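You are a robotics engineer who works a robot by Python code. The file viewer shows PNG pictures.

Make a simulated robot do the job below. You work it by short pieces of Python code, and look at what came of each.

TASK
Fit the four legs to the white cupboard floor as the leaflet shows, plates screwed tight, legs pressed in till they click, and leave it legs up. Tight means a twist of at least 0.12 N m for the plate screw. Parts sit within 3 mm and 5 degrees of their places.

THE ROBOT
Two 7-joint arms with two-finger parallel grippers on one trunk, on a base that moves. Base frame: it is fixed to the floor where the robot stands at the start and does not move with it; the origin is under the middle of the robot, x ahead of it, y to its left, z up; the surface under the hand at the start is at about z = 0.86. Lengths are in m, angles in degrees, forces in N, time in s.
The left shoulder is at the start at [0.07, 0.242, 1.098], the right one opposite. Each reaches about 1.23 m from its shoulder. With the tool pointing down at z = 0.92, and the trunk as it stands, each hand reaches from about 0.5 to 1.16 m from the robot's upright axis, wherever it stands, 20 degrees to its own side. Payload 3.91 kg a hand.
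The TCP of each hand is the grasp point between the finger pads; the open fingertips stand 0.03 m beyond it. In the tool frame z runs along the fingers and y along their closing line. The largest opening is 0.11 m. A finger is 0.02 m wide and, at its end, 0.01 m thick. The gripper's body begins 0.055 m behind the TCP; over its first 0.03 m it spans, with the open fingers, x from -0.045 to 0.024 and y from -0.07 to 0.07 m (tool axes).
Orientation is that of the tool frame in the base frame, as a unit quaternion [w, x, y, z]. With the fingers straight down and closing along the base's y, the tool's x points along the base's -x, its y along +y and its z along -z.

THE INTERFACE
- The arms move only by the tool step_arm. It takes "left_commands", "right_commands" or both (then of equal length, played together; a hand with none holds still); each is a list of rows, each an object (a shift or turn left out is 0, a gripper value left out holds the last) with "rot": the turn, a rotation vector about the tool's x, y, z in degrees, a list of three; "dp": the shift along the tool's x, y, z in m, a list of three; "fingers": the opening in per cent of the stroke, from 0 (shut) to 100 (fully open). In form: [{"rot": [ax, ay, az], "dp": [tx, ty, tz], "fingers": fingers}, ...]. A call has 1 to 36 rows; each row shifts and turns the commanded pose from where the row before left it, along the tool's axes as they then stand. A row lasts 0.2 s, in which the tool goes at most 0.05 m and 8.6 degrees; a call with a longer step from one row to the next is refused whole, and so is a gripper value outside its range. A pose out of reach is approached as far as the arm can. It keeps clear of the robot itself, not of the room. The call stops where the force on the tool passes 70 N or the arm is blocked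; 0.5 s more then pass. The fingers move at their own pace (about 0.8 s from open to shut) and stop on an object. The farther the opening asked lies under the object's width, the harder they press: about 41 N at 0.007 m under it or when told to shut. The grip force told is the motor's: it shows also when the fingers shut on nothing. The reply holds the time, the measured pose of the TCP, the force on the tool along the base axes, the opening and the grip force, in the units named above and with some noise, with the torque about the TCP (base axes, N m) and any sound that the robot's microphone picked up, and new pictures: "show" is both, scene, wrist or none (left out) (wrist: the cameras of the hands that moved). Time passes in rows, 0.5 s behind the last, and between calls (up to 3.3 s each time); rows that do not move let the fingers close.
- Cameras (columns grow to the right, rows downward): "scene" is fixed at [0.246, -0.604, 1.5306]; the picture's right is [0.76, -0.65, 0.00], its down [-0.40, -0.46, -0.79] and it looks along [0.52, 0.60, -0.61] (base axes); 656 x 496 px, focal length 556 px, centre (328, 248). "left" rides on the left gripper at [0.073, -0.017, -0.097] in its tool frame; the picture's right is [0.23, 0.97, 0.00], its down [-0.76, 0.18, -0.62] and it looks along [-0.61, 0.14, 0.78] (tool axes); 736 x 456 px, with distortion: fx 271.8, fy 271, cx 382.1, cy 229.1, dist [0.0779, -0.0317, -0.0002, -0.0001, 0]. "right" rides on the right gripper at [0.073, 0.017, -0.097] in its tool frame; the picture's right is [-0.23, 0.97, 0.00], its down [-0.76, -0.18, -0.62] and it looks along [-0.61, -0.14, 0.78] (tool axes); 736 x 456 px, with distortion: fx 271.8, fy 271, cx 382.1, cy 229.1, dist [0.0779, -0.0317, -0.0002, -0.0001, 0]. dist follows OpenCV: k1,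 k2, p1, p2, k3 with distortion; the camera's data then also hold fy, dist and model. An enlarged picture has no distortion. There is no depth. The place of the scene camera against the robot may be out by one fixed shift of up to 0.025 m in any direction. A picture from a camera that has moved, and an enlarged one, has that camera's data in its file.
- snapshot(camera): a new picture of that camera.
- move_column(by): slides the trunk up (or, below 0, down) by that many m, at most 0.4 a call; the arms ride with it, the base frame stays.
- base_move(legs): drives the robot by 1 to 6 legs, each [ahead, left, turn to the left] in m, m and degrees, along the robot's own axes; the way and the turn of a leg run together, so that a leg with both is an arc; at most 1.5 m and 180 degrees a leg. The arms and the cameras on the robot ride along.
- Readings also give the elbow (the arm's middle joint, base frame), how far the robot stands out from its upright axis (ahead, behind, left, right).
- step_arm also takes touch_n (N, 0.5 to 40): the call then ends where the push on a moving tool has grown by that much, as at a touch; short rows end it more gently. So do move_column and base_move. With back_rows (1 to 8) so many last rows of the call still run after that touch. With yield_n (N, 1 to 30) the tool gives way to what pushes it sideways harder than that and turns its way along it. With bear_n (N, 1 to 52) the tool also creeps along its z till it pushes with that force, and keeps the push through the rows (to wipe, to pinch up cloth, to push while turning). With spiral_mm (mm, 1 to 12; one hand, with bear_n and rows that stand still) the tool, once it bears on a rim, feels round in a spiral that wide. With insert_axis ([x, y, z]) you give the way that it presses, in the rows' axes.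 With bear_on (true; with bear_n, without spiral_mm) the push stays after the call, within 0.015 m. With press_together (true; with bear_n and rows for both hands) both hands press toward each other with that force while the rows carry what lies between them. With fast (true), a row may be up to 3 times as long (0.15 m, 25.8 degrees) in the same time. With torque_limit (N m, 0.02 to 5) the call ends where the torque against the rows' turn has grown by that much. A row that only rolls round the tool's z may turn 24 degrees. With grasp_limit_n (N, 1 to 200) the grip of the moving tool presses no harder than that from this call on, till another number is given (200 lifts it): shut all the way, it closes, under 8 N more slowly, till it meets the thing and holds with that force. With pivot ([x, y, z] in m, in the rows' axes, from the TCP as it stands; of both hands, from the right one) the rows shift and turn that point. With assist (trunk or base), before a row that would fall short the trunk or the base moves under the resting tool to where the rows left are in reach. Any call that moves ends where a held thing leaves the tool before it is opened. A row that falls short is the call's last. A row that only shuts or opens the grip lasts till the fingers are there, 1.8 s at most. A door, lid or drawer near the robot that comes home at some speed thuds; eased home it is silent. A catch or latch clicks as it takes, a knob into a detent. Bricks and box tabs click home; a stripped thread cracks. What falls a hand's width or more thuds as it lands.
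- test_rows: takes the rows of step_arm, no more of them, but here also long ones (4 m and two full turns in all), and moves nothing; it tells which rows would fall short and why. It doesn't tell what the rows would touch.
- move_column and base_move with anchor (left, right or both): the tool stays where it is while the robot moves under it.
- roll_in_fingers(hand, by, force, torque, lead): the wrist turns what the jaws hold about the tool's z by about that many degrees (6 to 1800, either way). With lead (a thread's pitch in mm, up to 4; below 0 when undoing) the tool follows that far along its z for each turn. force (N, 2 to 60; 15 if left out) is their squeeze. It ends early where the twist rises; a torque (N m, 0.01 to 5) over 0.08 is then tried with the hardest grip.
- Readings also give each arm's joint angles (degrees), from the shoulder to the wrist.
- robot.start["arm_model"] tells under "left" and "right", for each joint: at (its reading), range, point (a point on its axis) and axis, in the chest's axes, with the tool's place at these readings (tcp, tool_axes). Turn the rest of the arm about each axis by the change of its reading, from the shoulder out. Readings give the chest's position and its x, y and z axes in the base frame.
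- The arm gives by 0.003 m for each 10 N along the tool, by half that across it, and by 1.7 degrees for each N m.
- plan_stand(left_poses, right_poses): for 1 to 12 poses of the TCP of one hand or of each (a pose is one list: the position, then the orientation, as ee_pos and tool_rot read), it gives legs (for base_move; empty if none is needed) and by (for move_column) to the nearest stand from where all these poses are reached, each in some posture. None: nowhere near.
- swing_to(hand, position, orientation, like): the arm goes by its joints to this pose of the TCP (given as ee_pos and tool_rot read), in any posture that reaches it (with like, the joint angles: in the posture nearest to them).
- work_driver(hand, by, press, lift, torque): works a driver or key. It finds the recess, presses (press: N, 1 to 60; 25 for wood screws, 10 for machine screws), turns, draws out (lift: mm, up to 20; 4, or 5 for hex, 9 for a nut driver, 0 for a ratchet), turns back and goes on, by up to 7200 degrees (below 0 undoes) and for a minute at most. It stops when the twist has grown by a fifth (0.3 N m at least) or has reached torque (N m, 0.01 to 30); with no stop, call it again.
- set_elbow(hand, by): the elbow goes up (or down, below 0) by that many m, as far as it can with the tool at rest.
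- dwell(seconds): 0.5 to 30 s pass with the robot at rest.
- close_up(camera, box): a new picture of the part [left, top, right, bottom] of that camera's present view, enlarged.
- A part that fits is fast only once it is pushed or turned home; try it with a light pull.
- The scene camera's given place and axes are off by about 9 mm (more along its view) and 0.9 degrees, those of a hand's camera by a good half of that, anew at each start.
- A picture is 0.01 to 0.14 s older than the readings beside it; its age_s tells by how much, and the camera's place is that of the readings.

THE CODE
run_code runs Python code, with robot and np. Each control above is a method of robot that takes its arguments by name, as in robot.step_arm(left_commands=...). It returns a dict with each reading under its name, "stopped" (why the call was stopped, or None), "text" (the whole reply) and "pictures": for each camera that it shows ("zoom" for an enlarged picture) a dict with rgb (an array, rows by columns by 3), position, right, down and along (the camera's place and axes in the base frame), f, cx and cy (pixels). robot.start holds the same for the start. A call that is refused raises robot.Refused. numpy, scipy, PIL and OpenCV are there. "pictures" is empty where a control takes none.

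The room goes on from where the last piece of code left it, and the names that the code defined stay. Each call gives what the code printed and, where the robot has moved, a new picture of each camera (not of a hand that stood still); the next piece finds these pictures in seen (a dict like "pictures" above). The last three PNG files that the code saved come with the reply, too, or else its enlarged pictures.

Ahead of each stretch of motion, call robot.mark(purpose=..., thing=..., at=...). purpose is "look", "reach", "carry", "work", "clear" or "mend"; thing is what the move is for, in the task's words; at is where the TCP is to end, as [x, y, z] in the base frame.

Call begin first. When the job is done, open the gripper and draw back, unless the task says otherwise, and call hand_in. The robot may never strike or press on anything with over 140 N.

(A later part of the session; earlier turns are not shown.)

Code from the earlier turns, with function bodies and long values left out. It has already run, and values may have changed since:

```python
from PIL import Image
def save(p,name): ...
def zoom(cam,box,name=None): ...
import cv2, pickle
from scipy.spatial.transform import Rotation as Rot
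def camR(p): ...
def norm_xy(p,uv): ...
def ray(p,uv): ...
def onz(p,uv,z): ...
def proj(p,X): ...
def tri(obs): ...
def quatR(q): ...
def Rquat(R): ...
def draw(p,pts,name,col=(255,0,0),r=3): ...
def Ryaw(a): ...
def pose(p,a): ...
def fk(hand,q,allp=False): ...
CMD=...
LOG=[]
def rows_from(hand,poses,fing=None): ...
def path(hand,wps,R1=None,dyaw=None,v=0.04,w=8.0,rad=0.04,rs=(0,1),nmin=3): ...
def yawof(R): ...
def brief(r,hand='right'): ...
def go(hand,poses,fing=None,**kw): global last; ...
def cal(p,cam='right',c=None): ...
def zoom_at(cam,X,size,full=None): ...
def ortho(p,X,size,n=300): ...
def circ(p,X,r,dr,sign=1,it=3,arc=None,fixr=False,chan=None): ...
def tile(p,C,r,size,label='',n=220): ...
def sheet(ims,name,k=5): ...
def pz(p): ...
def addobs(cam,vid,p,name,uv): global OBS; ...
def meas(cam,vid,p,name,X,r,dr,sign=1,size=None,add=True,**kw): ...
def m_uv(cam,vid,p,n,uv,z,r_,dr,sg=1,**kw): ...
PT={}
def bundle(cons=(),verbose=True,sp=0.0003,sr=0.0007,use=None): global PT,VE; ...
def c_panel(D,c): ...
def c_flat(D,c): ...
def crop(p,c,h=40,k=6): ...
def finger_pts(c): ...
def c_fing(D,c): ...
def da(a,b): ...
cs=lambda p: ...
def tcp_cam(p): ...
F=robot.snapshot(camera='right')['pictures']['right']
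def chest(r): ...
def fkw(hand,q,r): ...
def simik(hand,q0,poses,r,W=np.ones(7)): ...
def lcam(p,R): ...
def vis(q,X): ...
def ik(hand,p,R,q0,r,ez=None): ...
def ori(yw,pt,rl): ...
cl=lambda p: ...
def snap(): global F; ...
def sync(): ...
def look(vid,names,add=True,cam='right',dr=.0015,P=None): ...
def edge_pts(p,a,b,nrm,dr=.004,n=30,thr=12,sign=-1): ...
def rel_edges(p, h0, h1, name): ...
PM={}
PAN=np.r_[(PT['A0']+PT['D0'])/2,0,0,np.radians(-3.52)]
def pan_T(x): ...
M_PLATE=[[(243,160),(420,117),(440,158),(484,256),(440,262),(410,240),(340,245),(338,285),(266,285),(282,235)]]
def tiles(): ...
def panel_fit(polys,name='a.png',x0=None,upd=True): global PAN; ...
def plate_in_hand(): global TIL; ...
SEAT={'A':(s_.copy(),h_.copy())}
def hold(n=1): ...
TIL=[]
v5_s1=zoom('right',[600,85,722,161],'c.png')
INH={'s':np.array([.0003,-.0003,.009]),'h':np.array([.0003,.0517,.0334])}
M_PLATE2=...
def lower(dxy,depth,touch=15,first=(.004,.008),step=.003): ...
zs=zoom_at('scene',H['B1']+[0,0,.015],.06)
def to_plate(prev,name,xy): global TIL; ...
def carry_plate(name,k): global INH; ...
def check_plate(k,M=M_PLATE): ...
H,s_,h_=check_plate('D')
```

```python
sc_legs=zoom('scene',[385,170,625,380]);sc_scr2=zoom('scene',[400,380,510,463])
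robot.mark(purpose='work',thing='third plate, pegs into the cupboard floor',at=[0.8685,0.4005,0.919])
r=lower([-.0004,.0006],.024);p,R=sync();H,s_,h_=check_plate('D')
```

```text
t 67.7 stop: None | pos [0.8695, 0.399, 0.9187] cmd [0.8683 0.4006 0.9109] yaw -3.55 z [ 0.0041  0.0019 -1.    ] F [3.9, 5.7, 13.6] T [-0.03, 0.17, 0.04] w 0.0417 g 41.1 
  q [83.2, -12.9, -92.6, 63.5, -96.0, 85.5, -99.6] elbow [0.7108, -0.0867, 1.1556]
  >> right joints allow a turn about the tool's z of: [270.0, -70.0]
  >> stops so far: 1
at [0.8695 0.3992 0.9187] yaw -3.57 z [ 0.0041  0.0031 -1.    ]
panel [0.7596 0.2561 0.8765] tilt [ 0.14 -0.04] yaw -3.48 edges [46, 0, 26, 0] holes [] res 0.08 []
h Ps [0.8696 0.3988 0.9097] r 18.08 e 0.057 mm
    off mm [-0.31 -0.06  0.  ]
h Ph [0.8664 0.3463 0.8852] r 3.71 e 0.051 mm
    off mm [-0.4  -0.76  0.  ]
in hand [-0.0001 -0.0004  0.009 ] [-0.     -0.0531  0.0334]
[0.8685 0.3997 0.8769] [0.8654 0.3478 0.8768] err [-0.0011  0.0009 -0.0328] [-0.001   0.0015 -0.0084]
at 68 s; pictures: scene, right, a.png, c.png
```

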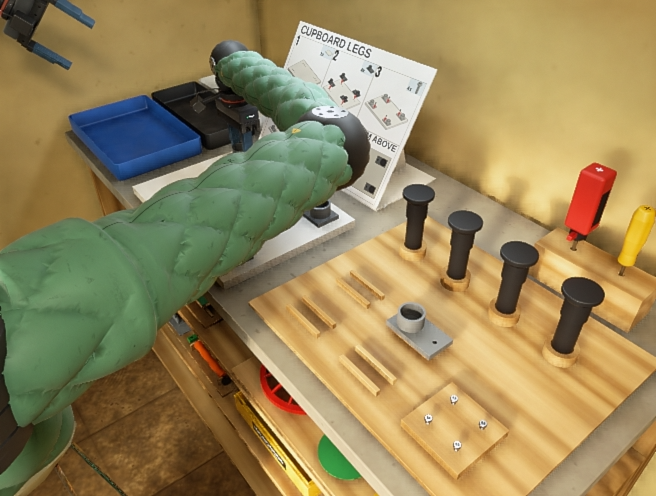

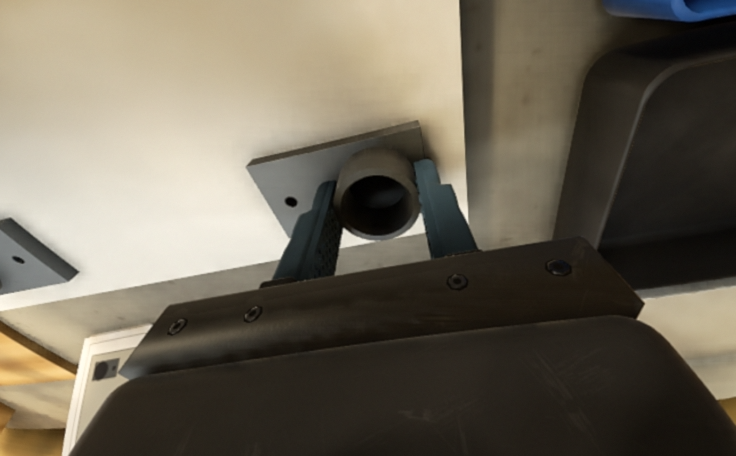

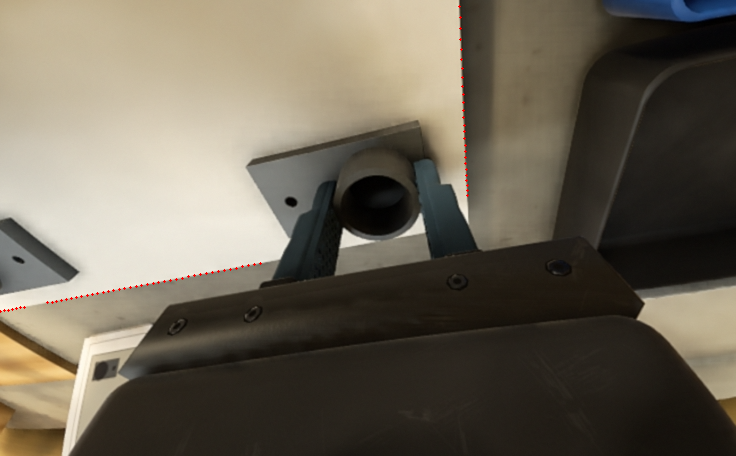

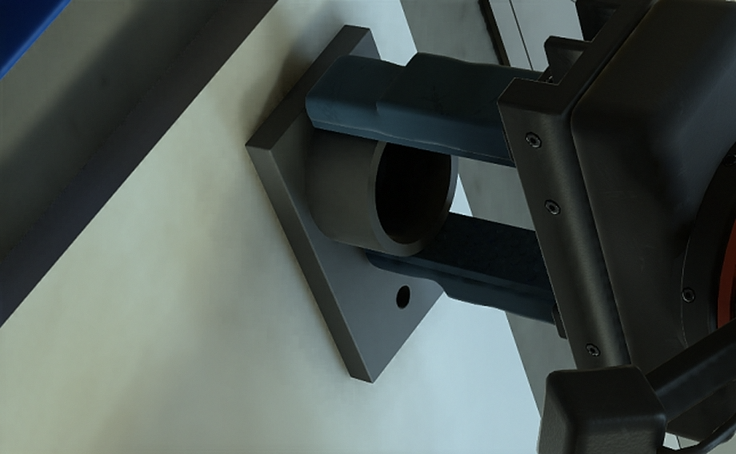

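```python
SEAT['D']=(s_.copy(),h_.copy())
CMD['right']=[LOG[-1][1].copy(),LOG[-1][2].copy()]
def to_plate(prev,name,xy,up=0.0):
    global TIL
    p,R=CMD['right'];p=p+[0,0,up];g=np.r_[xy,0.9215]
    robot.mark(purpose='clear',thing=prev,at=[float(p[0]),float(p[1]),0.97])
    go('right',[(p,R)]*2,[None,60])
    robot.mark(purpose='reach',thing=name,at=list(map(float,g)))
    go('right',path('right',[p+[0,0,.06],g+[0,0,.06],g],R1=Ryaw(-3.5),v=.04,rad=.035));p,R=sync();TIL=[]
    o=look('v',['Ps'],dr=.003,add=False,P={'Ps':np.r_[xy,.9127]});sheet(TIL,'a.png');d=(o['Ps']-p)@R;print(d);return d
d=to_plate('third plate','fourth plate',[.7592,-.2226],up=.007)
```

```text
t 68.7 stop: None | pos [0.8684, 0.3985, 0.9195] cmd [0.8683 0.4006 0.9179] yaw -3.55 z [ 0.004  -0.0001 -1.    ] F [-0.7, -0.3, -0.9] T [0.02, 0.01, -0.01] w 0.0658 g 0.1 
  q [83.3, -12.9, -92.6, 63.8, -95.9, 85.6, -99.4] elbow [0.7142, -0.0858, 1.1572]
  >> right joints allow a turn about the tool's z of: [270.0, -70.0]
  >> stops so far: 1
t 73.9 stop: None | pos [0.7618, -0.2241, 0.9217] cmd [ 0.7592 -0.2226  0.9215] yaw -3.55 z [-0.0001 -0.004  -1.    ] F [0.0, -0.6, 0.6] T [0.01, 0.01, 0.01] w 0.0658 g 0.1 
  q [82.2, 55.9, -93.0, 122.3, -99.0, 84.4, -109.4] elbow [0.5269, -0.6694, 1.1704]
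  >> right joints allow a turn about the tool's z of: [280.0, -60.0]
  >> stops so far: 1
at [ 0.763  -0.2249  0.9225] yaw -3.58 z [-0.0009 -0.003  -1.    ]
v Ps [ 0.7603 -0.2237  0.9127] r 17.87 e 0.128 mm
    off mm [ 1.14 -1.11  0.  ]
[0.0027 0.0011 0.0098]
at 74 s; pictures: scene, right, a.png
```

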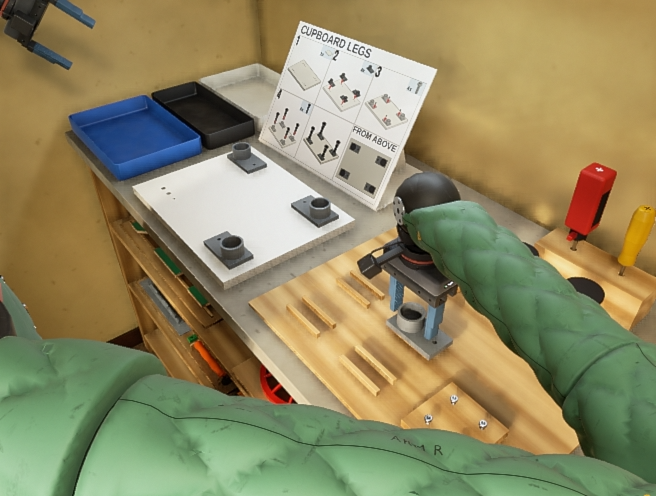

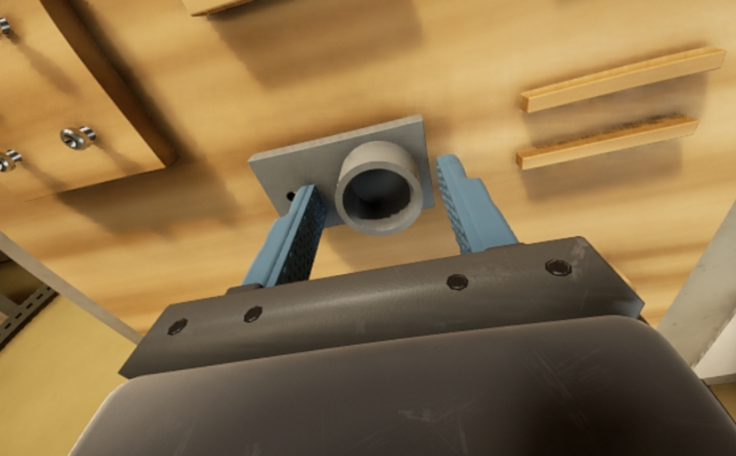

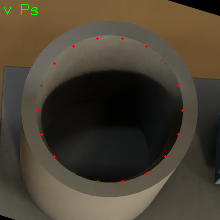

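```python
def carry_plate(name,k,shift):
    global INH
    p,R=CMD['right'];t=p+R@np.array(shift)
    go('right',[(t,R)]*2,[52,0]);p,R=sync()
    INH={'s':np.array([0,-.0003,.009]),'h':np.array([0,-.0523,.0334])}
    s_,h_=plate_in_hand();d=s_-h_;dy=86.55-np.degrees(np.arctan2(d[1],d[0]));assert abs(dy)<2
    INH={'s':(s_-p)@R,'h':(h_-p)@R}
    c,A=pan_T(PAN*[1,1,1,0,0,1]);t=c+A@PM[k+'0']-(s_-p);t[2]=0.936
    ps=path('right',[p+[0,0,.06],t+[0,0,.045],t],R1=Ryaw(yawof(R)+dy),v=.04)
    t_=robot.test_rows(right_commands=rows_from('right',ps))['text'];print(t_);assert t_.startswith('every row')
    robot.mark(purpose='carry',thing=name,at=[float(t[0]),float(t[1]),0.919])
    go('right',ps);sync()
carry_plate('fourth plate','C',[.0022,.0012,.0008]);H,s_,h_=check_plate('C')
```

```text
t 75.1 stop: None | pos [0.759, -0.2244, 0.9203] cmd [ 0.7609 -0.2236  0.9217] yaw -3.44 z [ 0.002  -0.0001 -1.    ] F [-0.1, 1.6, -0.5] T [-0.04, -0.01, 0.02] w 0.0419 g 40.9 
  q [82.0, 56.0, -92.9, 122.7, -99.3, 84.2, -109.1] elbow [0.5273, -0.6691, 1.1697]
  >> right joints allow a turn about the tool's z of: [280.0, -60.0]
  >> stops so far: 1
at [ 0.7586 -0.2237  0.9213] yaw -3.56 z [ 0.0008 -0.0011 -1.    ]
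h Ps [ 0.7583 -0.2242  0.9123] r 17.92 e 0.101 mm
    off mm [-0.29 -0.16  0.  ]
h Ph [ 0.7552 -0.2766  0.8879] r 3.64 e 0.121 mm
    off mm [-0.15 -0.69  0.  ]
in hand [ 0.0003 -0.0005  0.009 ] [ 0.0001 -0.053   0.0334]
every row is in reach
t 79.8 stop: None | pos [0.6687, 0.4126, 0.9361] cmd [0.6692 0.4123 0.936 ] yaw -3.44 z [ 0.002  -0.0001 -1.    ] F [-0.3, 0.7, 0.2] T [0.0, 0.02, 0.0] w 0.0419 g 41.3 
  q [83.3, -12.2, -93.3, 87.7, -97.0, 87.6, -76.2] elbow [0.7132, -0.0918, 1.1562]
  >> right joints allow a turn about the tool's z of: [260.0, -90.0]
  >> stops so far: 1
at [0.6695 0.4128 0.9362] yaw -3.55 z [ 0.002   0.0002 -1.    ]
panel [0.7601 0.2575 0.8766] tilt [-0.03 -0.09] yaw -2.77 edges [0, 54, 20, 35] holes [] res 0.57 []
h Ps [0.6696 0.4123 0.9272] r 18.18 e 0.025 mm
    off mm [ 0.34 -0.03  0.  ]
h Ph [0.6666 0.3599 0.9028] r 3.73 e 0.062 mm
    off mm [ 0.37 -0.07  0.  ]
in hand [-0.0001 -0.0005  0.009 ] [-0.0003 -0.053   0.0334]
[0.6674 0.4121 0.8763] [0.6649 0.3602 0.8763] err [-0.0021 -0.0002 -0.0509] [-0.0017  0.0003 -0.0265]
at 80 s; pictures: scene, right, a.png, c.png
```

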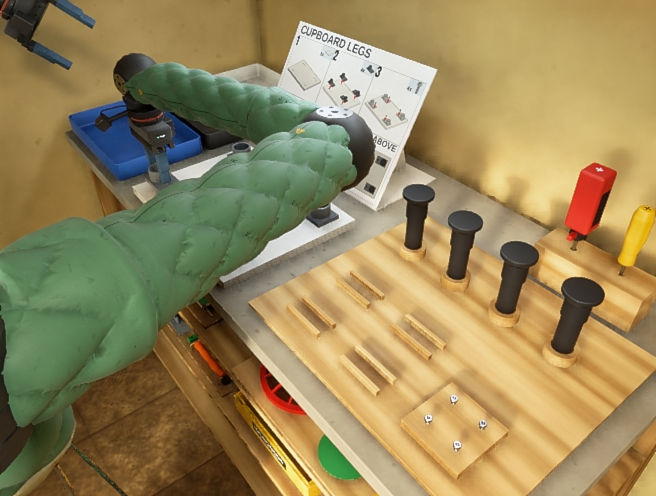

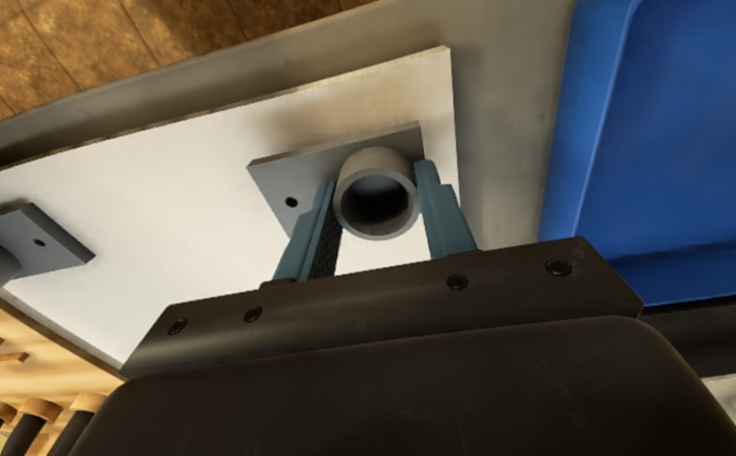

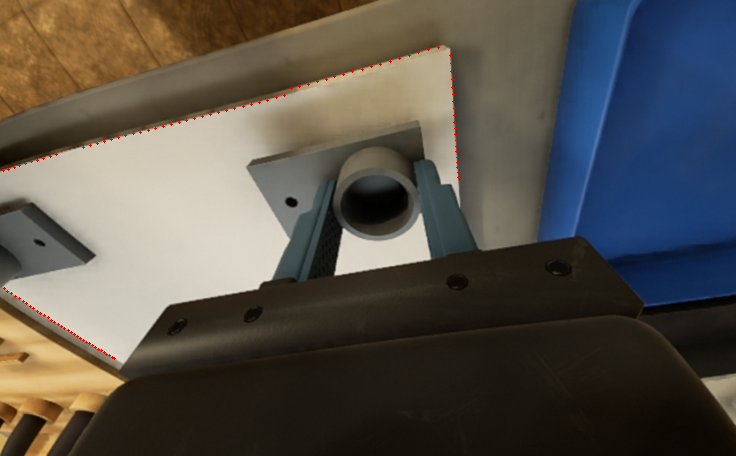

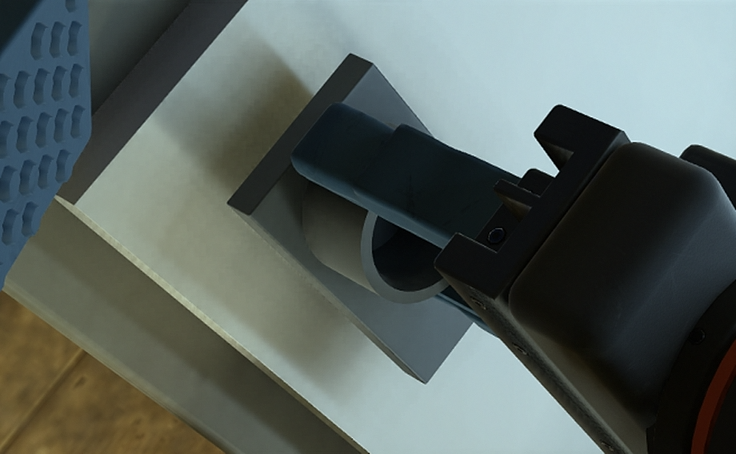

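```python
PAN=np.array([0.7598,0.2566,0.8766,0,0,np.radians(-3.5)]);c,A=pan_T(PAN);K=c+A@np.array([-.15,.2,0])
z=cal(zoom_at('right',K,.03));im=ortho(z,K,.03,600).copy()
for i in range(0,600,20): cv2.circle(im,(i,300),1,(255,0,0),-1);cv2.circle(im,(300,i),1,(255,0,0),-1)
Image.fromarray(im).save('a.png');print(K,c+A@PM['C0']-s_)
```

```text
[0.6223 0.4654 0.8766] [-0.0004  0.0001 -0.0506]
at 80 s; pictures: a.png
```

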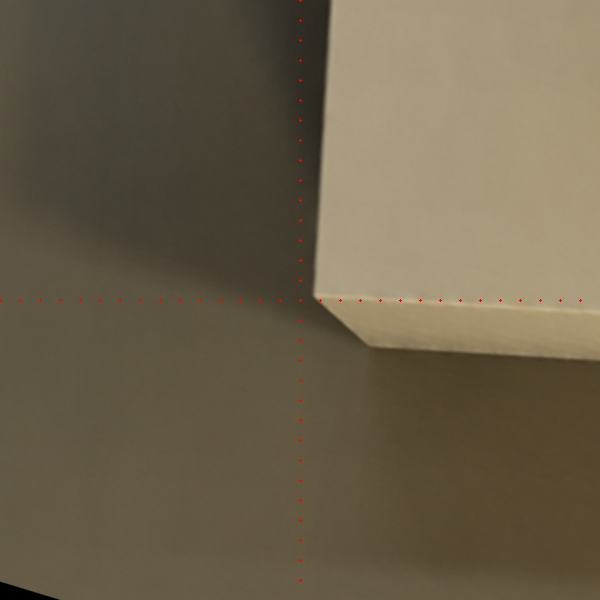

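```python
robot.mark(purpose='work',thing='fourth plate, pegs into the cupboard floor',at=[0.6694,0.412,0.919])
r=lower([0,-.0006],.026,touch=12);p,R=sync();s_,h_=plate_in_hand()
save(zoom_at('left',c+A@PM['C1']+[0,0,.015],.06),'c.png')
sc_d=zoom('scene',[545,155,645,260],'b.png')
```

```text
t 81.9 stop: stopped in row 8 (right hand): the force on the tool changed by as much as was asked; the commanded pose now lies on the row's line, as far along as the tool got | pos [0.6689, 0.4131, 0.9182] cmd [0.6695 0.4122 0.9102] yaw -3.44 z [-0.0001 -0.004  -1.    ] F [1.6, -2.7, 1.1] T [-0.06, -0.05, 0.03] w 0.0419 g 40.7 
  q [82.5, -12.3, -94.4, 87.3, -97.7, 86.8, -76.3] elbow [0.714, -0.0903, 1.1456]
  >> right joints allow a turn about the tool's z of: [260.0, -90.0]
  >> stops so far: 1
  >> stopped in row 8 (right hand): the force on the tool changed by as much as was asked; the commanded pose now lies on the row's line, as far along as the tool got
at [0.6702 0.4132 0.9192] yaw -3.60 z [ 0.0023 -0.0033 -1.    ]
h Ps [0.6703 0.4127 0.9102] r 18.19 e 0.021 mm
    off mm [ 0.34 -0.05  0.  ]
h Ph [0.6672 0.3602 0.886 ] r 3.75 e 0.050 mm
    off mm [ 0.33 -0.07  0.  ]
in hand [-0.0001 -0.0005  0.009 ] [-0.0002 -0.053   0.0334]
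at 82 s; pictures: scene, right, c.png, b.png
```

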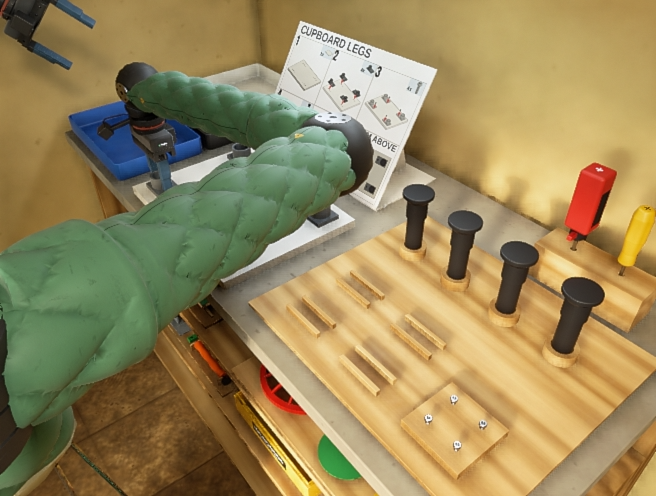

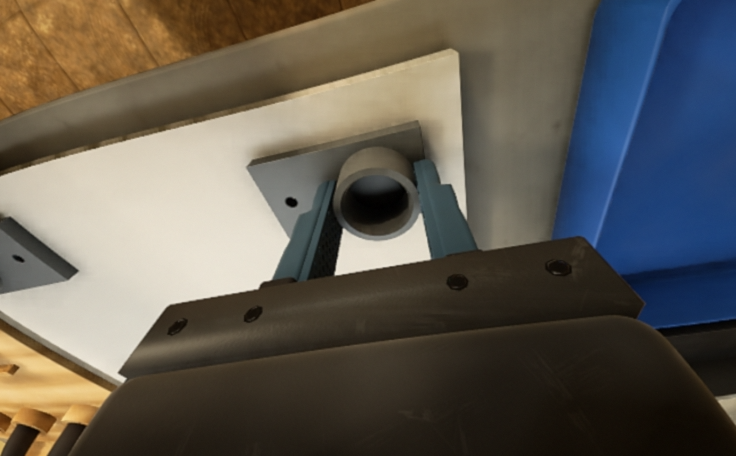

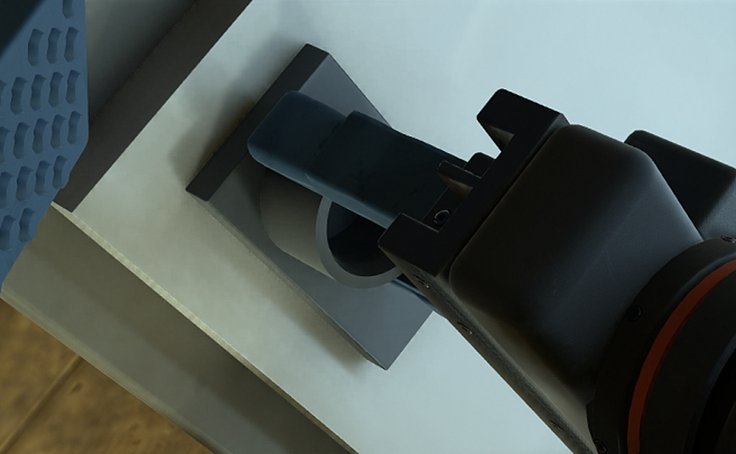

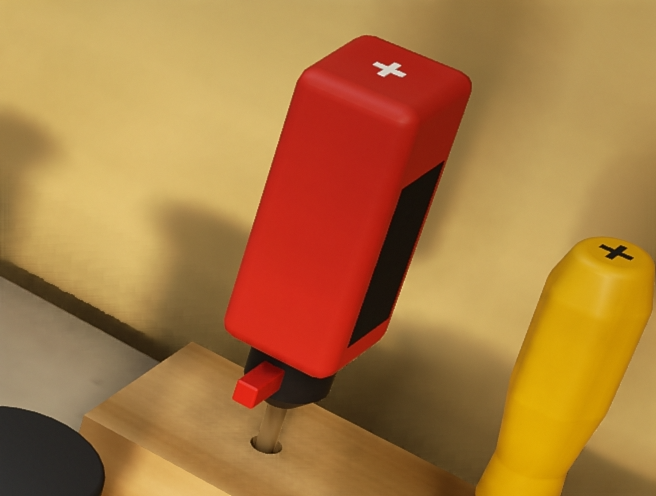

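```python
SEAT['C']=(s_.copy(),h_.copy())
zl=zoom('left',[450,190,572,266],'a.png')
q=cs(sc_d)
hb=onz(q,(266,444),.9225);print('hole',hb)
def zfor(q,uv,xy):
    o,d=ray(q,uv);t=(np.array(xy[:2])-o[:2])@d[:2]/(d[:2]@d[:2]);return o+d*t
top=zfor(q,(389,70),hb);print('top',top)
K=[onz(q,uv,top[2]-.002) for uv in [(298,75),(365,33),(475,77),(413,121)]];print(np.array(K));print([np.linalg.norm(K[i]-K[i-1]) for i in range(4)])
print('body bottom',zfor(q,(333,378),K[3]),'pad',zfor(q,(402,189),K[3]+[.004,0,0]),zfor(q,(347,348),K[3]+[.004,0,0]),'collar bottom',zfor(q,(287,383),hb))
for z in (.955,.96,.965): print('bar end',onz(q,(243,395),z))
save(sc_legs,'b.png');save(sc_scr2,'c.png')
```

```text
hole [ 1.0736 -0.3124  0.9225]
top [ 1.0733 -0.3114  1.0796]
[[ 1.0518 -0.2917  1.0776]
 [ 1.0938 -0.2926  1.0776]
 [ 1.0934 -0.3312  1.0776]
 [ 1.0526 -0.3311  1.0776]]
[np.float64(0.03940097979774431), np.float64(0.04198863407182884), np.float64(0.038593051704348194), np.float64(0.040875279820201095)]
body bottom [ 1.0535 -0.3339  0.9752] pad [ 1.0573 -0.3333  1.0507] [ 1.0574 -0.3337  0.986 ] collar bottom [ 1.0737 -0.3125  0.9506]
bar end [ 1.0495 -0.308   0.955 ]
bar end [ 1.0427 -0.3106  0.96  ]
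bar end [ 1.0358 -0.3131  0.965 ]
at 82 s; pictures: a.png, b.png, c.png
```

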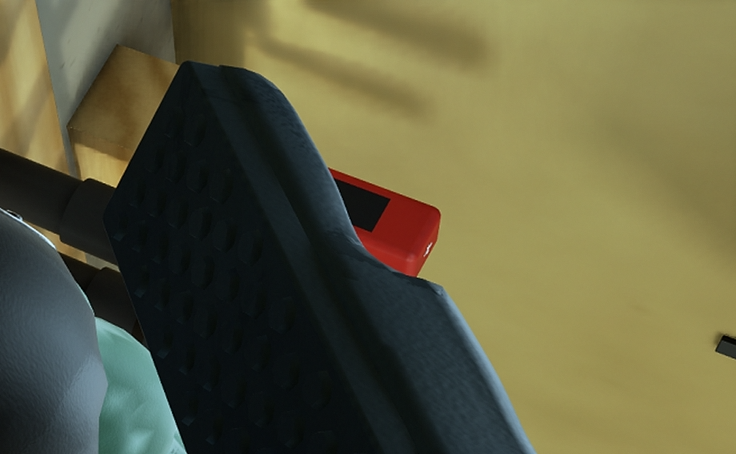

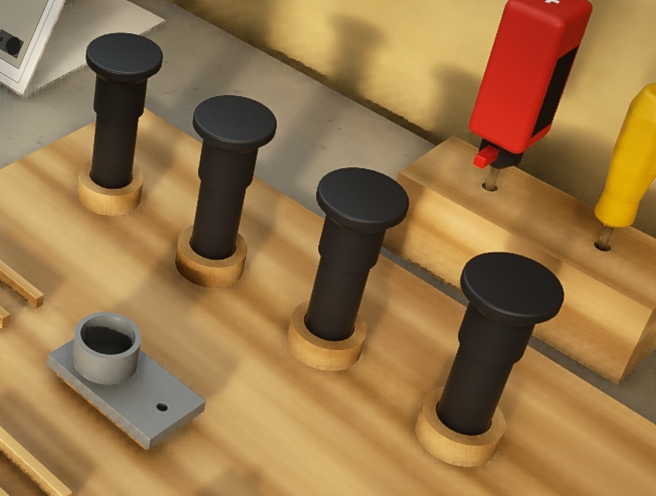

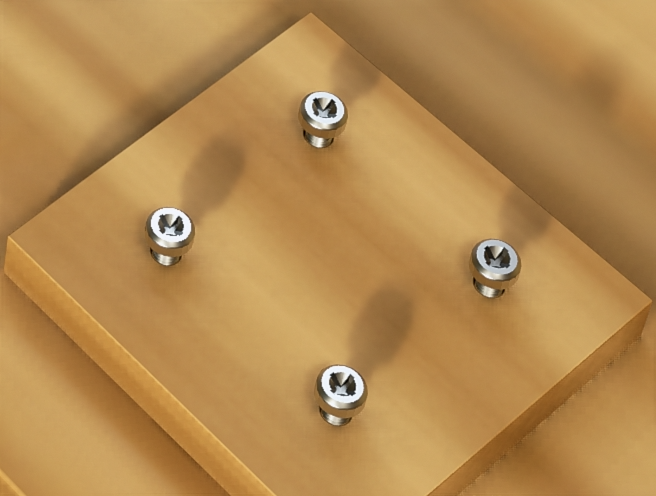

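```python
LEG=[onz(cs(sc_legs),uv,1.003) for uv in [(124.5,54),(234.5,119.5),(362.5,195),(511.5,284.5)]];print(np.array(LEG))
p,R=CMD['right']
pre=np.array([0.93,-0.304,1.075])
ps=path('right',[p+[0,0,.07],[0.80,-0.29,1.085],pre],R1=Ryaw(-3.5),v=.045,rad=.06)
t_=robot.test_rows(right_commands=rows_from('right',ps))['text'];print(t_,len(ps));assert t_.startswith('every row')
print(np.array([a for a,b in ps[:4]]))
robot.mark(purpose='clear',thing='fourth plate',at=[float(p[0]),float(p[1]),0.97])
go('right',hold(1),72)
robot.mark(purpose='reach',thing='electric driver',at=[1.073,-0.312,1.035])
go('right',ps);p,R=sync()
zd=zoom('right',[280,170,480,294],'a.png')
zl=zoom('left',[500,150,736,330],'b.png')
```

```text
[[ 0.9108 -0.093   1.003 ]
 [ 0.9045 -0.1975  1.003 ]
 [ 0.8988 -0.3021  1.003 ]
 [ 0.8919 -0.4069  1.003 ]]
every row is in reach 22
[[0.6702 0.4132 0.9341]
 [0.6707 0.4105 0.9634]
 [0.6766 0.3786 0.9916]
 [0.6845 0.3357 0.9998]]
t 83.3 stop: None | pos [0.6668, 0.4136, 0.9185] cmd [0.6702 0.4132 0.9192] yaw -3.44 z [-0.0001 -0.004  -1.    ] F [0.8, -0.1, -0.3] T [-0.04, -0.03, 0.0] w 0.079 g 0.1 
  q [82.5, -12.3, -94.4, 87.4, -97.7, 86.8, -76.2] elbow [0.7116, -0.0894, 1.146]
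  >> left_mean force: [-0.29, 0.02, 0.03]
  >> right_mean force: [0.56, -0.45, 0.41]
  >> right joints allow a turn about the tool's z of: [260.0, -90.0]
  >> stops so far: 1
t 88.2 stop: None | pos [0.9265, -0.3059, 1.071] cmd [ 0.93  -0.304  1.075] yaw -3.55 z [-0.0018  0.0061 -1.    ] F [0.0, -0.3, 0.3] T [-0.01, 0.02, 0.0] w 0.079 g 0.0 
  q [89.6, 52.7, -84.5, 100.0, -89.1, 94.8, -129.1] elbow [0.5548, -0.6486, 1.2218]
  >> right joints allow a turn about the tool's z of: [300.0, -40.0]
  >> stops so far: 1
at [ 0.9266 -0.3062  1.0714] yaw -3.45 z [-0.0032  0.005  -1.    ]
at 88 s; pictures: scene, right, a.png, b.png
```

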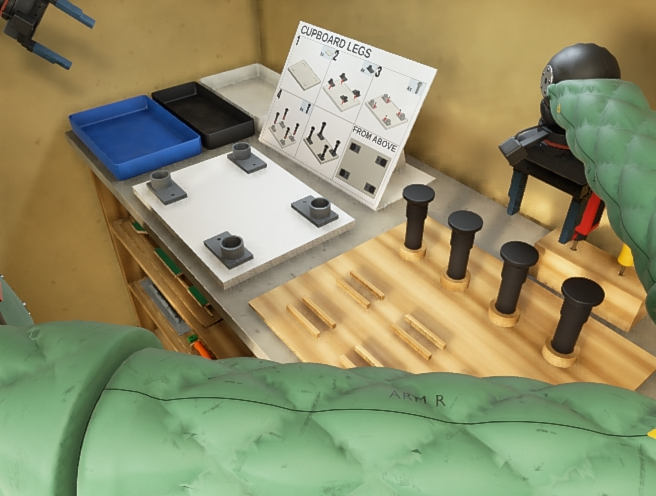

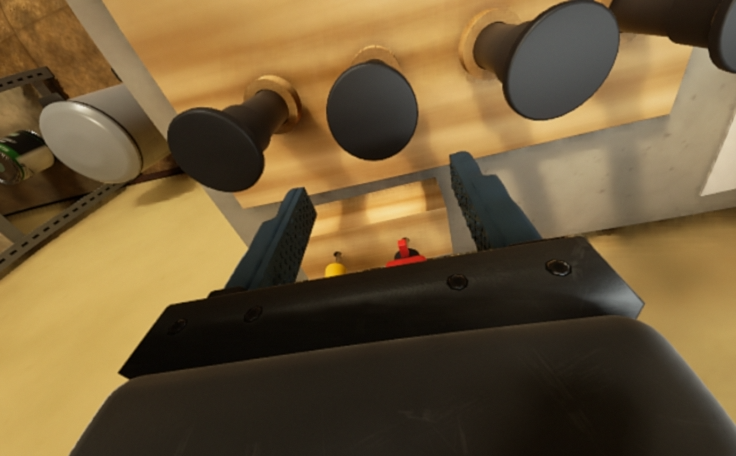

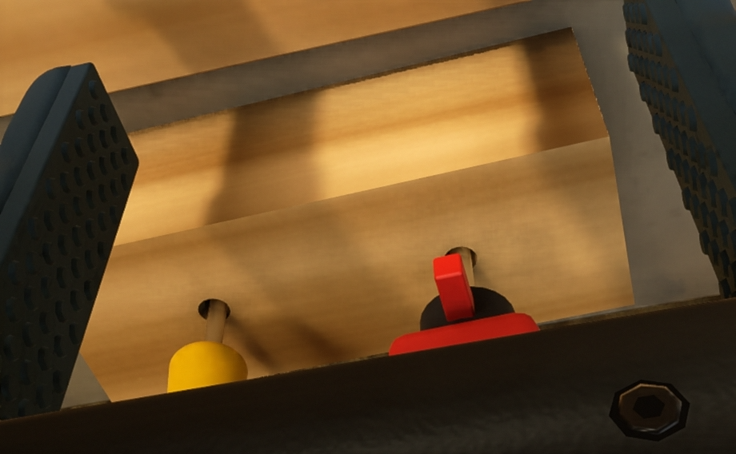

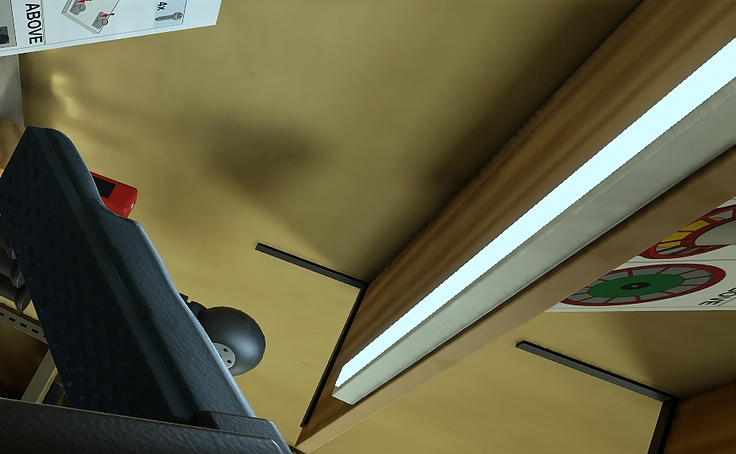

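```python
print('hole',tri([(cs(sc_d),(266,444)),(cal(zd),(461,258))]))
print('bar',tri([(cs(sc_d),(242.5,395)),(cal(zd),(448,264))]))
print('block',tri([(cs(sc_d),(84,416)),(cal(zd),(610,136))]),tri([(cs(sc_d),(192,342)),(cal(zd),(634,303))]))
a=onz(cal(zd),(402,336),.975);b=onz(cal(zd),(522,313),.975);print(a,b,np.degrees(np.arctan2(-(b-a)[0],(b-a)[1])))
print(onz(cal(zd),(389,350),.979),onz(cal(zd),(538,325),.979))
a=onz(cal(zd),(115,245),.9225);b=onz(cal(zd),(610,136),.9225);print(a,b,np.degrees(np.arctan2(-(b-a)[0],(b-a)[1])))
TIL=[];LEGr=[]
for i in(1,2,3):
    z=zoom_at('right',LEG[i],.065,F);C=meas('right','v',z,'L%d'%i,LEG[i]-[0,0,.002],.028,.004,add=False);LEGr.append(C)
sheet(TIL,'a.png')
save(zoom('scene',[130,130,370,300]),'b.png')
```

```text
hole (array([ 1.0646, -0.3156,  0.9291]), [0.0002, 0.0002])
bar (array([ 1.0327, -0.3143,  0.9674]), [0.0002, 0.0002])
block (array([ 1.0324, -0.2618,  0.9277]), [0.0001, 0.0001]) (array([ 1.1012, -0.2643,  0.9289]), [0.0001, 0.0001])
[ 1.0487 -0.3323  0.975 ] [ 1.05   -0.2981  0.975 ] -2.1702052352448375
[ 1.049  -0.3363  0.979 ] [ 1.0518 -0.2945  0.979 ]
[ 1.0308 -0.4239  0.9225] [ 1.0361 -0.2614  0.9225] -1.8599859537750796
v L1 [ 0.9067 -0.1967  1.001 ] r 28.85 e 0.395 mm
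v L2 [ 0.9011 -0.3019  1.001 ] r 28.05 e 0.054 mm
v L3 [ 0.8951 -0.407   1.001 ] r 28.18 e 0.265 mm
at 88 s; pictures: a.png, b.png
```

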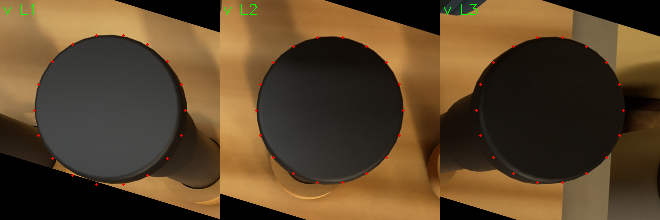

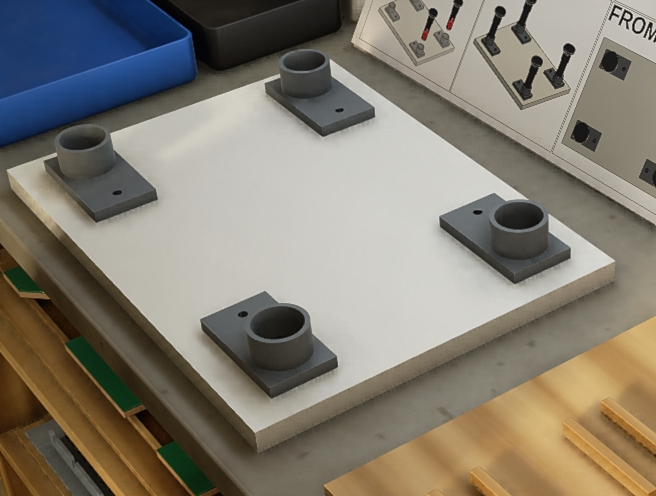

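```python
k0=onz(cal(zd),(572,28),.8605);k1=zfor(cal(zd),(610,136),k0);print(k0,k1,onz(cal(zd),(461,258),k1[2]))
g=np.array([1.0665,-0.315,1.042])
go('right',path('right',[[1.03,-0.3135,1.062],g],R1=Ryaw(-2),v=.025,rad=.03));p,R=sync()
zd2=zoom('right',[270,60,490,280],'a.png')
save(zoom('scene',[545,130,656,270]),'b.png')
```

```text
[ 1.0313 -0.262   0.8605] [ 1.0313 -0.262   0.9293] [ 1.0642 -0.3155  0.9293]
t 90.5 stop: None | pos [1.0665, -0.3137, 1.0409] cmd [ 1.0665 -0.315   1.042 ] yaw -1.83 z [-0.0081 -0.0039 -1.    ] F [-0.1, 0.6, -0.6] T [0.02, 0.01, 0.0] w 0.079 g 0.0 
  q [88.9, 41.3, -86.1, 76.3, -91.8, 92.9, -143.1] elbow [0.6318, -0.5701, 1.2127]
  >> right joints allow a turn about the tool's z of: [310.0, -20.0]
  >> stops so far: 1
at [ 1.0652 -0.3151  1.0412] yaw -1.92 z [-0.0052 -0.0056 -1.    ]
at 90 s; pictures: scene, right, a.png, b.png
```

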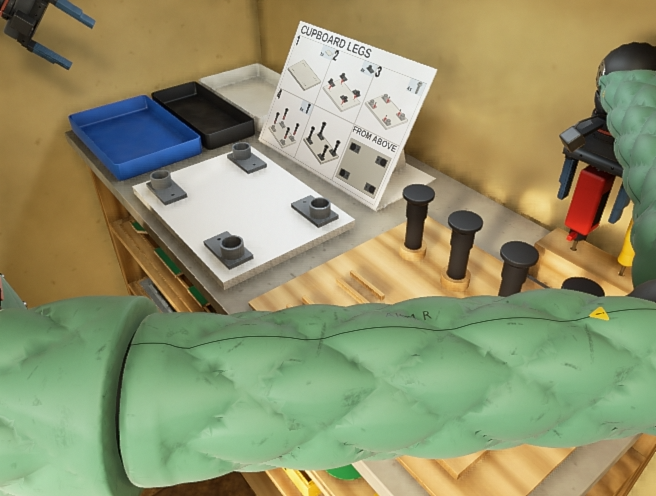

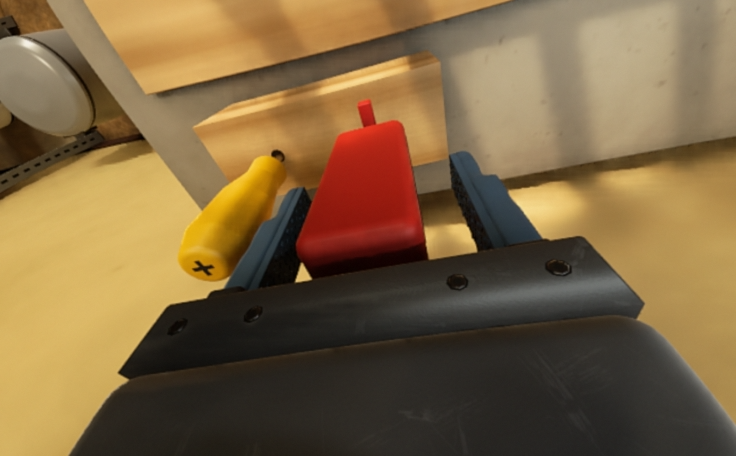

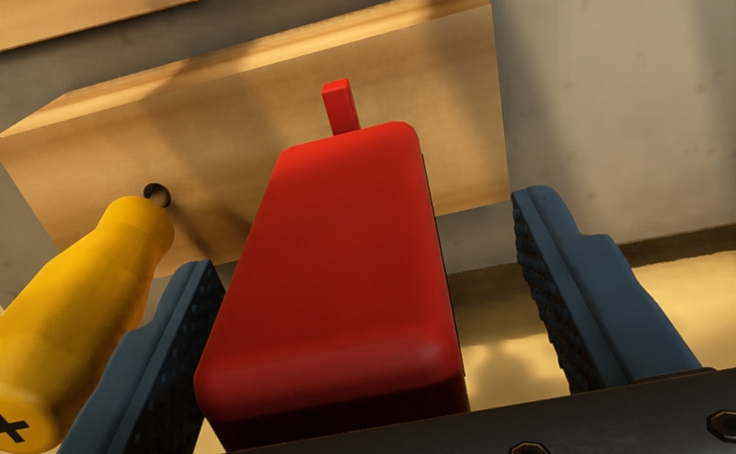

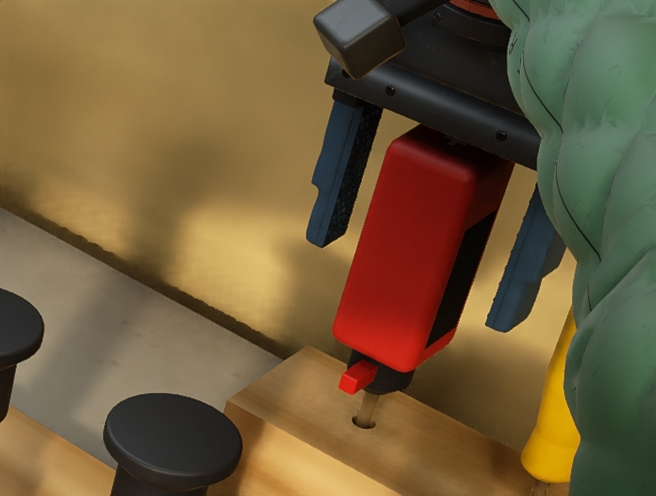

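```python
sd3=zoom('scene',[545,130,656,270])
b_=tri([(cs(sc_d),(242.5,395)),(cal(zd),(448,264)),(cal(zd2),(334.5,85.5))]);print('bar',b_,(b_[0]-p)@R)
print('corner',tri([(cs(sc_d),(192,342)),(cal(zd),(634,303)),(cal(zd2),(511,201))]))
print('yellow hole',tri([(cal(zd),(214,309)),(cal(zd2),(157,195))]))
def box(c,hx,hy,z0,z1,yaw):
    A=Rot.from_euler('z',yaw,degrees=True).as_matrix()
    return np.array([np.r_[c,z]+A@[a*hx,b*hy,0] for z in(z0,z1) for a,b in((-1,-1),(-1,1),(1,1),(1,-1))])
def drawbox(pic,B,name):
    im=pic['rgb'].copy();uv=(proj(pic,B)*16).astype(int)
    for i in range(4):
        for a,b in((i,(i+1)%4),(4+i,4+(i+1)%4),(i,i+4)): cv2.line(im,tuple(map(int,uv[a])),tuple(map(int,uv[b])),(0,255,0),1,cv2.LINE_AA,4)
    for u,v in proj(pic,p+np.array([[x,y,.03] for x in(-.0096,.0096) for y in(-.04,.04)])@R.T): cv2.circle(im,(int(u+.5),int(v+.5)),2,(0,255,255),-1)
    Image.fromarray(im).save(name)
Bx=box([1.0645,-.3152],.021,.021,.980,1.0845,-2)
drawbox(cal(zd2),Bx,'a.png');drawbox(cs(sd3),Bx,'b.png')
```

```text
bar (array([ 1.031 , -0.3147,  0.9688]), [0.0004, 0.0008, 0.0005]) [ 0.0338 -0.0003  0.0726]
corner (array([ 1.0986, -0.2649,  0.9309]), [0.0004, 0.0006, 0.0004])
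yellow hole (array([ 1.0581, -0.3987,  0.9334]), [0.0, 0.0])
at 90 s; pictures: a.png, b.png
```

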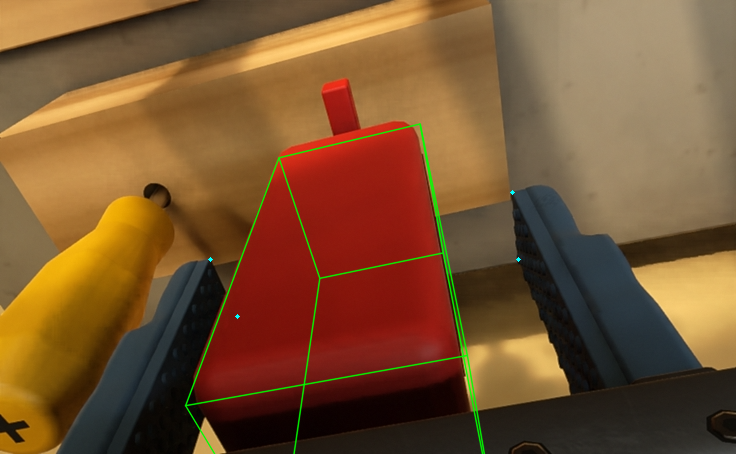

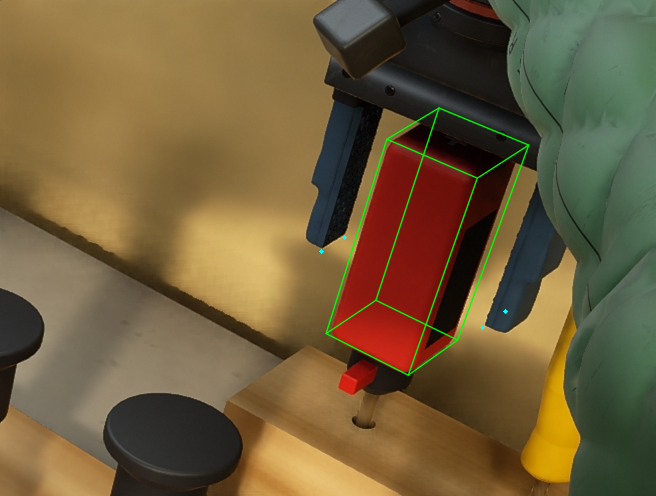

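```python
t=p+[-.001,0,0]
go('right',[(t,R)]*2,[55,0]);p,R=sync();DRV0=(p.copy(),R.copy());zd3=zoom('right',[270,60,490,280]);F_DRV0=F
robot.mark(purpose='carry',thing='electric driver, out of its block',at=[float(p[0]),float(p[1]),float(p[2]+.076)])
go('right',path('right',[p+[0,0,.076]],v=.018));p,R=sync();DRV1=(p.copy(),R.copy());F_DRV1=F
zt=zoom('right',[305,70,427,146],'a.png')
sd4=zoom('scene',[545,170,645,260],'b.png')
```

```text
t 92.0 stop: None | pos [1.0658, -0.3144, 1.0409] cmd [ 1.0642 -0.3151  1.0412] yaw -1.83 z [ 0.0039 -0.0061 -1.    ] F [0.6, -1.1, -1.0] T [-0.17, -0.1, 0.04] w 0.0418 g 40.7 
  q [88.9, 41.6, -86.0, 76.8, -92.1, 92.6, -142.9] elbow [0.6272, -0.5713, 1.2131]
  >> right joints allow a turn about the tool's z of: [310.0, -20.0]
  >> stops so far: 1
at [ 1.0647 -0.3149  1.0425] yaw -1.88 z [ 0.0033 -0.0045 -1.    ]
t 93.8 stop: None | pos [1.0667, -0.3137, 1.1167] cmd [ 1.0647 -0.3149  1.1185] yaw -1.83 z [-0.0021 -0.004  -1.    ] F [-0.6, 1.4, -3.5] T [0.0, -0.03, -0.01] w 0.0418 g 40.7 
  q [92.9, 40.7, -84.3, 75.3, -90.0, 97.8, -143.4] elbow [0.6297, -0.57, 1.2465]
  >> right joints allow a turn about the tool's z of: [310.0, -20.0]
  >> stops so far: 1
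at [ 1.068  -0.3137  1.1169] yaw -1.90 z [-0.0047 -0.0033 -1.    ]
at 94 s; pictures: scene, right, a.png, b.png
```

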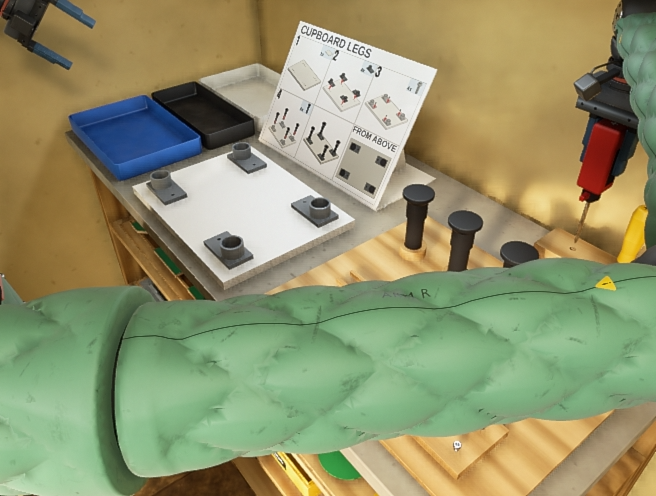

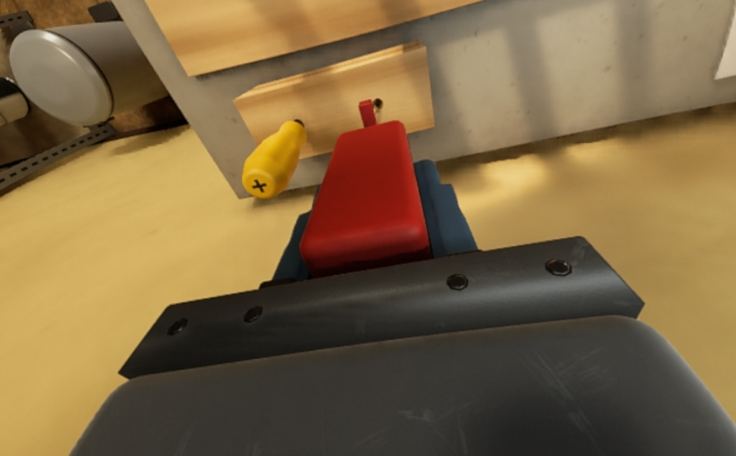

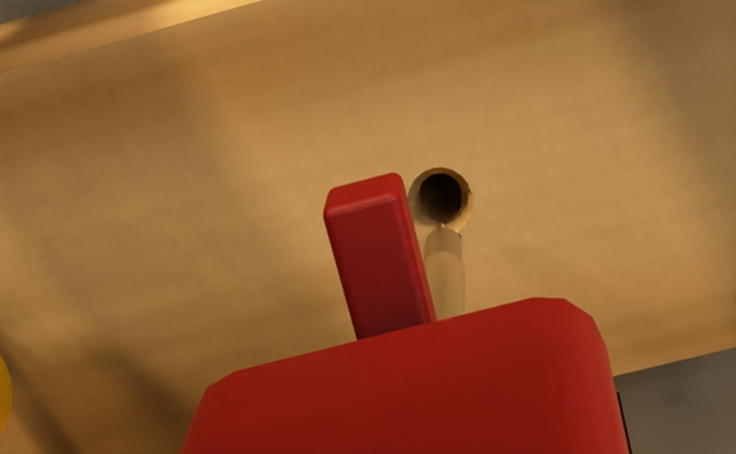

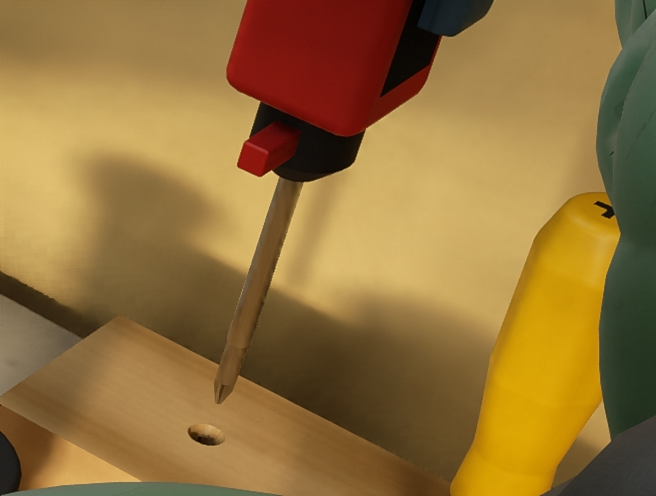

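```python
tipw,e=tri([(cal(zt),(441.5,223)),(cs(sd4),(218,403))]);hw,e2=tri([(cal(zt),(441,199)),(cs(sd4),(206,435))])
def onray(pic,uv,X): o,d=ray(pic,uv);return o+d*((X-o)@d)
tipw=onray(cal(zt),(441.5,223),tipw);HOLE=onray(cal(zt),(441,199),hw)
TIP=(tipw-p)@R;print(tipw,e,HOLE,e2,'TIP',TIP)
print([onz(cs(sc_scr2),uv,.8905) for uv in [(170,224),(323,105),(342,383),(497,257)]],[PT[k] for k in('S1','S2','S3','S4')])
print(onz(cal(v5_s1),(407,226),.8905))
```

```text
[ 1.0631 -0.3142  0.9421] [0.0007, 0.0007] [ 1.0624 -0.3142  0.9299] [0.0006, 0.0006] TIP [ 0.0041 -0.      0.1749]
[array([ 0.6472, -0.3565,  0.8905]), array([ 0.6977, -0.3589,  0.8905]), array([ 0.6445, -0.4067,  0.8905]), array([ 0.6945, -0.4098,  0.8905])] [array([ 0.6471, -0.3566,  0.8899]), array([ 0.697 , -0.3591,  0.8899]), array([ 0.644 , -0.4066,  0.8899]), array([ 0.694 , -0.4092,  0.8899])]
[ 0.6442 -0.3579  0.8905]
at 94 s; pictures: none, as the robot has not moved
```

```python
RD=Ryaw(-2)
def tcp_for(tip,R=RD): return np.array(tip)-R@TIP
SC={'S1':np.array([.6468,-.3568,.8905]),'S2':np.array([.697,-.3593,.8905]),'S3':np.array([.644,-.407,.8905]),'S4':np.array([.694,-.4098,.8905])}
t=tcp_for(SC['S2']+[0,0,.009])
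ps=path('right',[[0.96,-0.356,1.117],[0.84,-0.353,1.117],t+[0,0,.025],t],R1=RD,v=.03,rad=.04)
t_=robot.test_rows(right_commands=rows_from('right',ps))['text'];print(t_,len(ps));assert t_.startswith('every row')
robot.mark(purpose='reach',thing='first plate screw, with the driver',at=list(map(float,t)))
go('right',ps);p,R=sync()
TB=[315,60,437,136]
zt=zoom('right',TB,'a.png')
save(zoom_at('scene',SC['S2'],.03),'b.png')
```

```text
every row is in reach 16
t 97.5 stop: None | pos [0.7017, -0.3605, 1.0753] cmd [ 0.7011 -0.3594  1.0744] yaw -1.83 z [-0.0021 -0.004  -1.    ] F [0.1, -1.4, -3.6] T [0.02, -0.03, -0.01] w 0.0418 g 40.5 
  q [90.4, 73.8, -83.9, 129.2, -86.0, 94.9, -122.4] elbow [0.385, -0.7479, 1.2259]
  >> right joints allow a turn about the tool's z of: [290.0, -50.0]
  >> stops so far: 1
at [ 0.7015 -0.3613  1.0769] yaw -2.01 z [-0.0027 -0.0015 -1.    ]
at 97 s; pictures: scene, right, a.png, b.png
```

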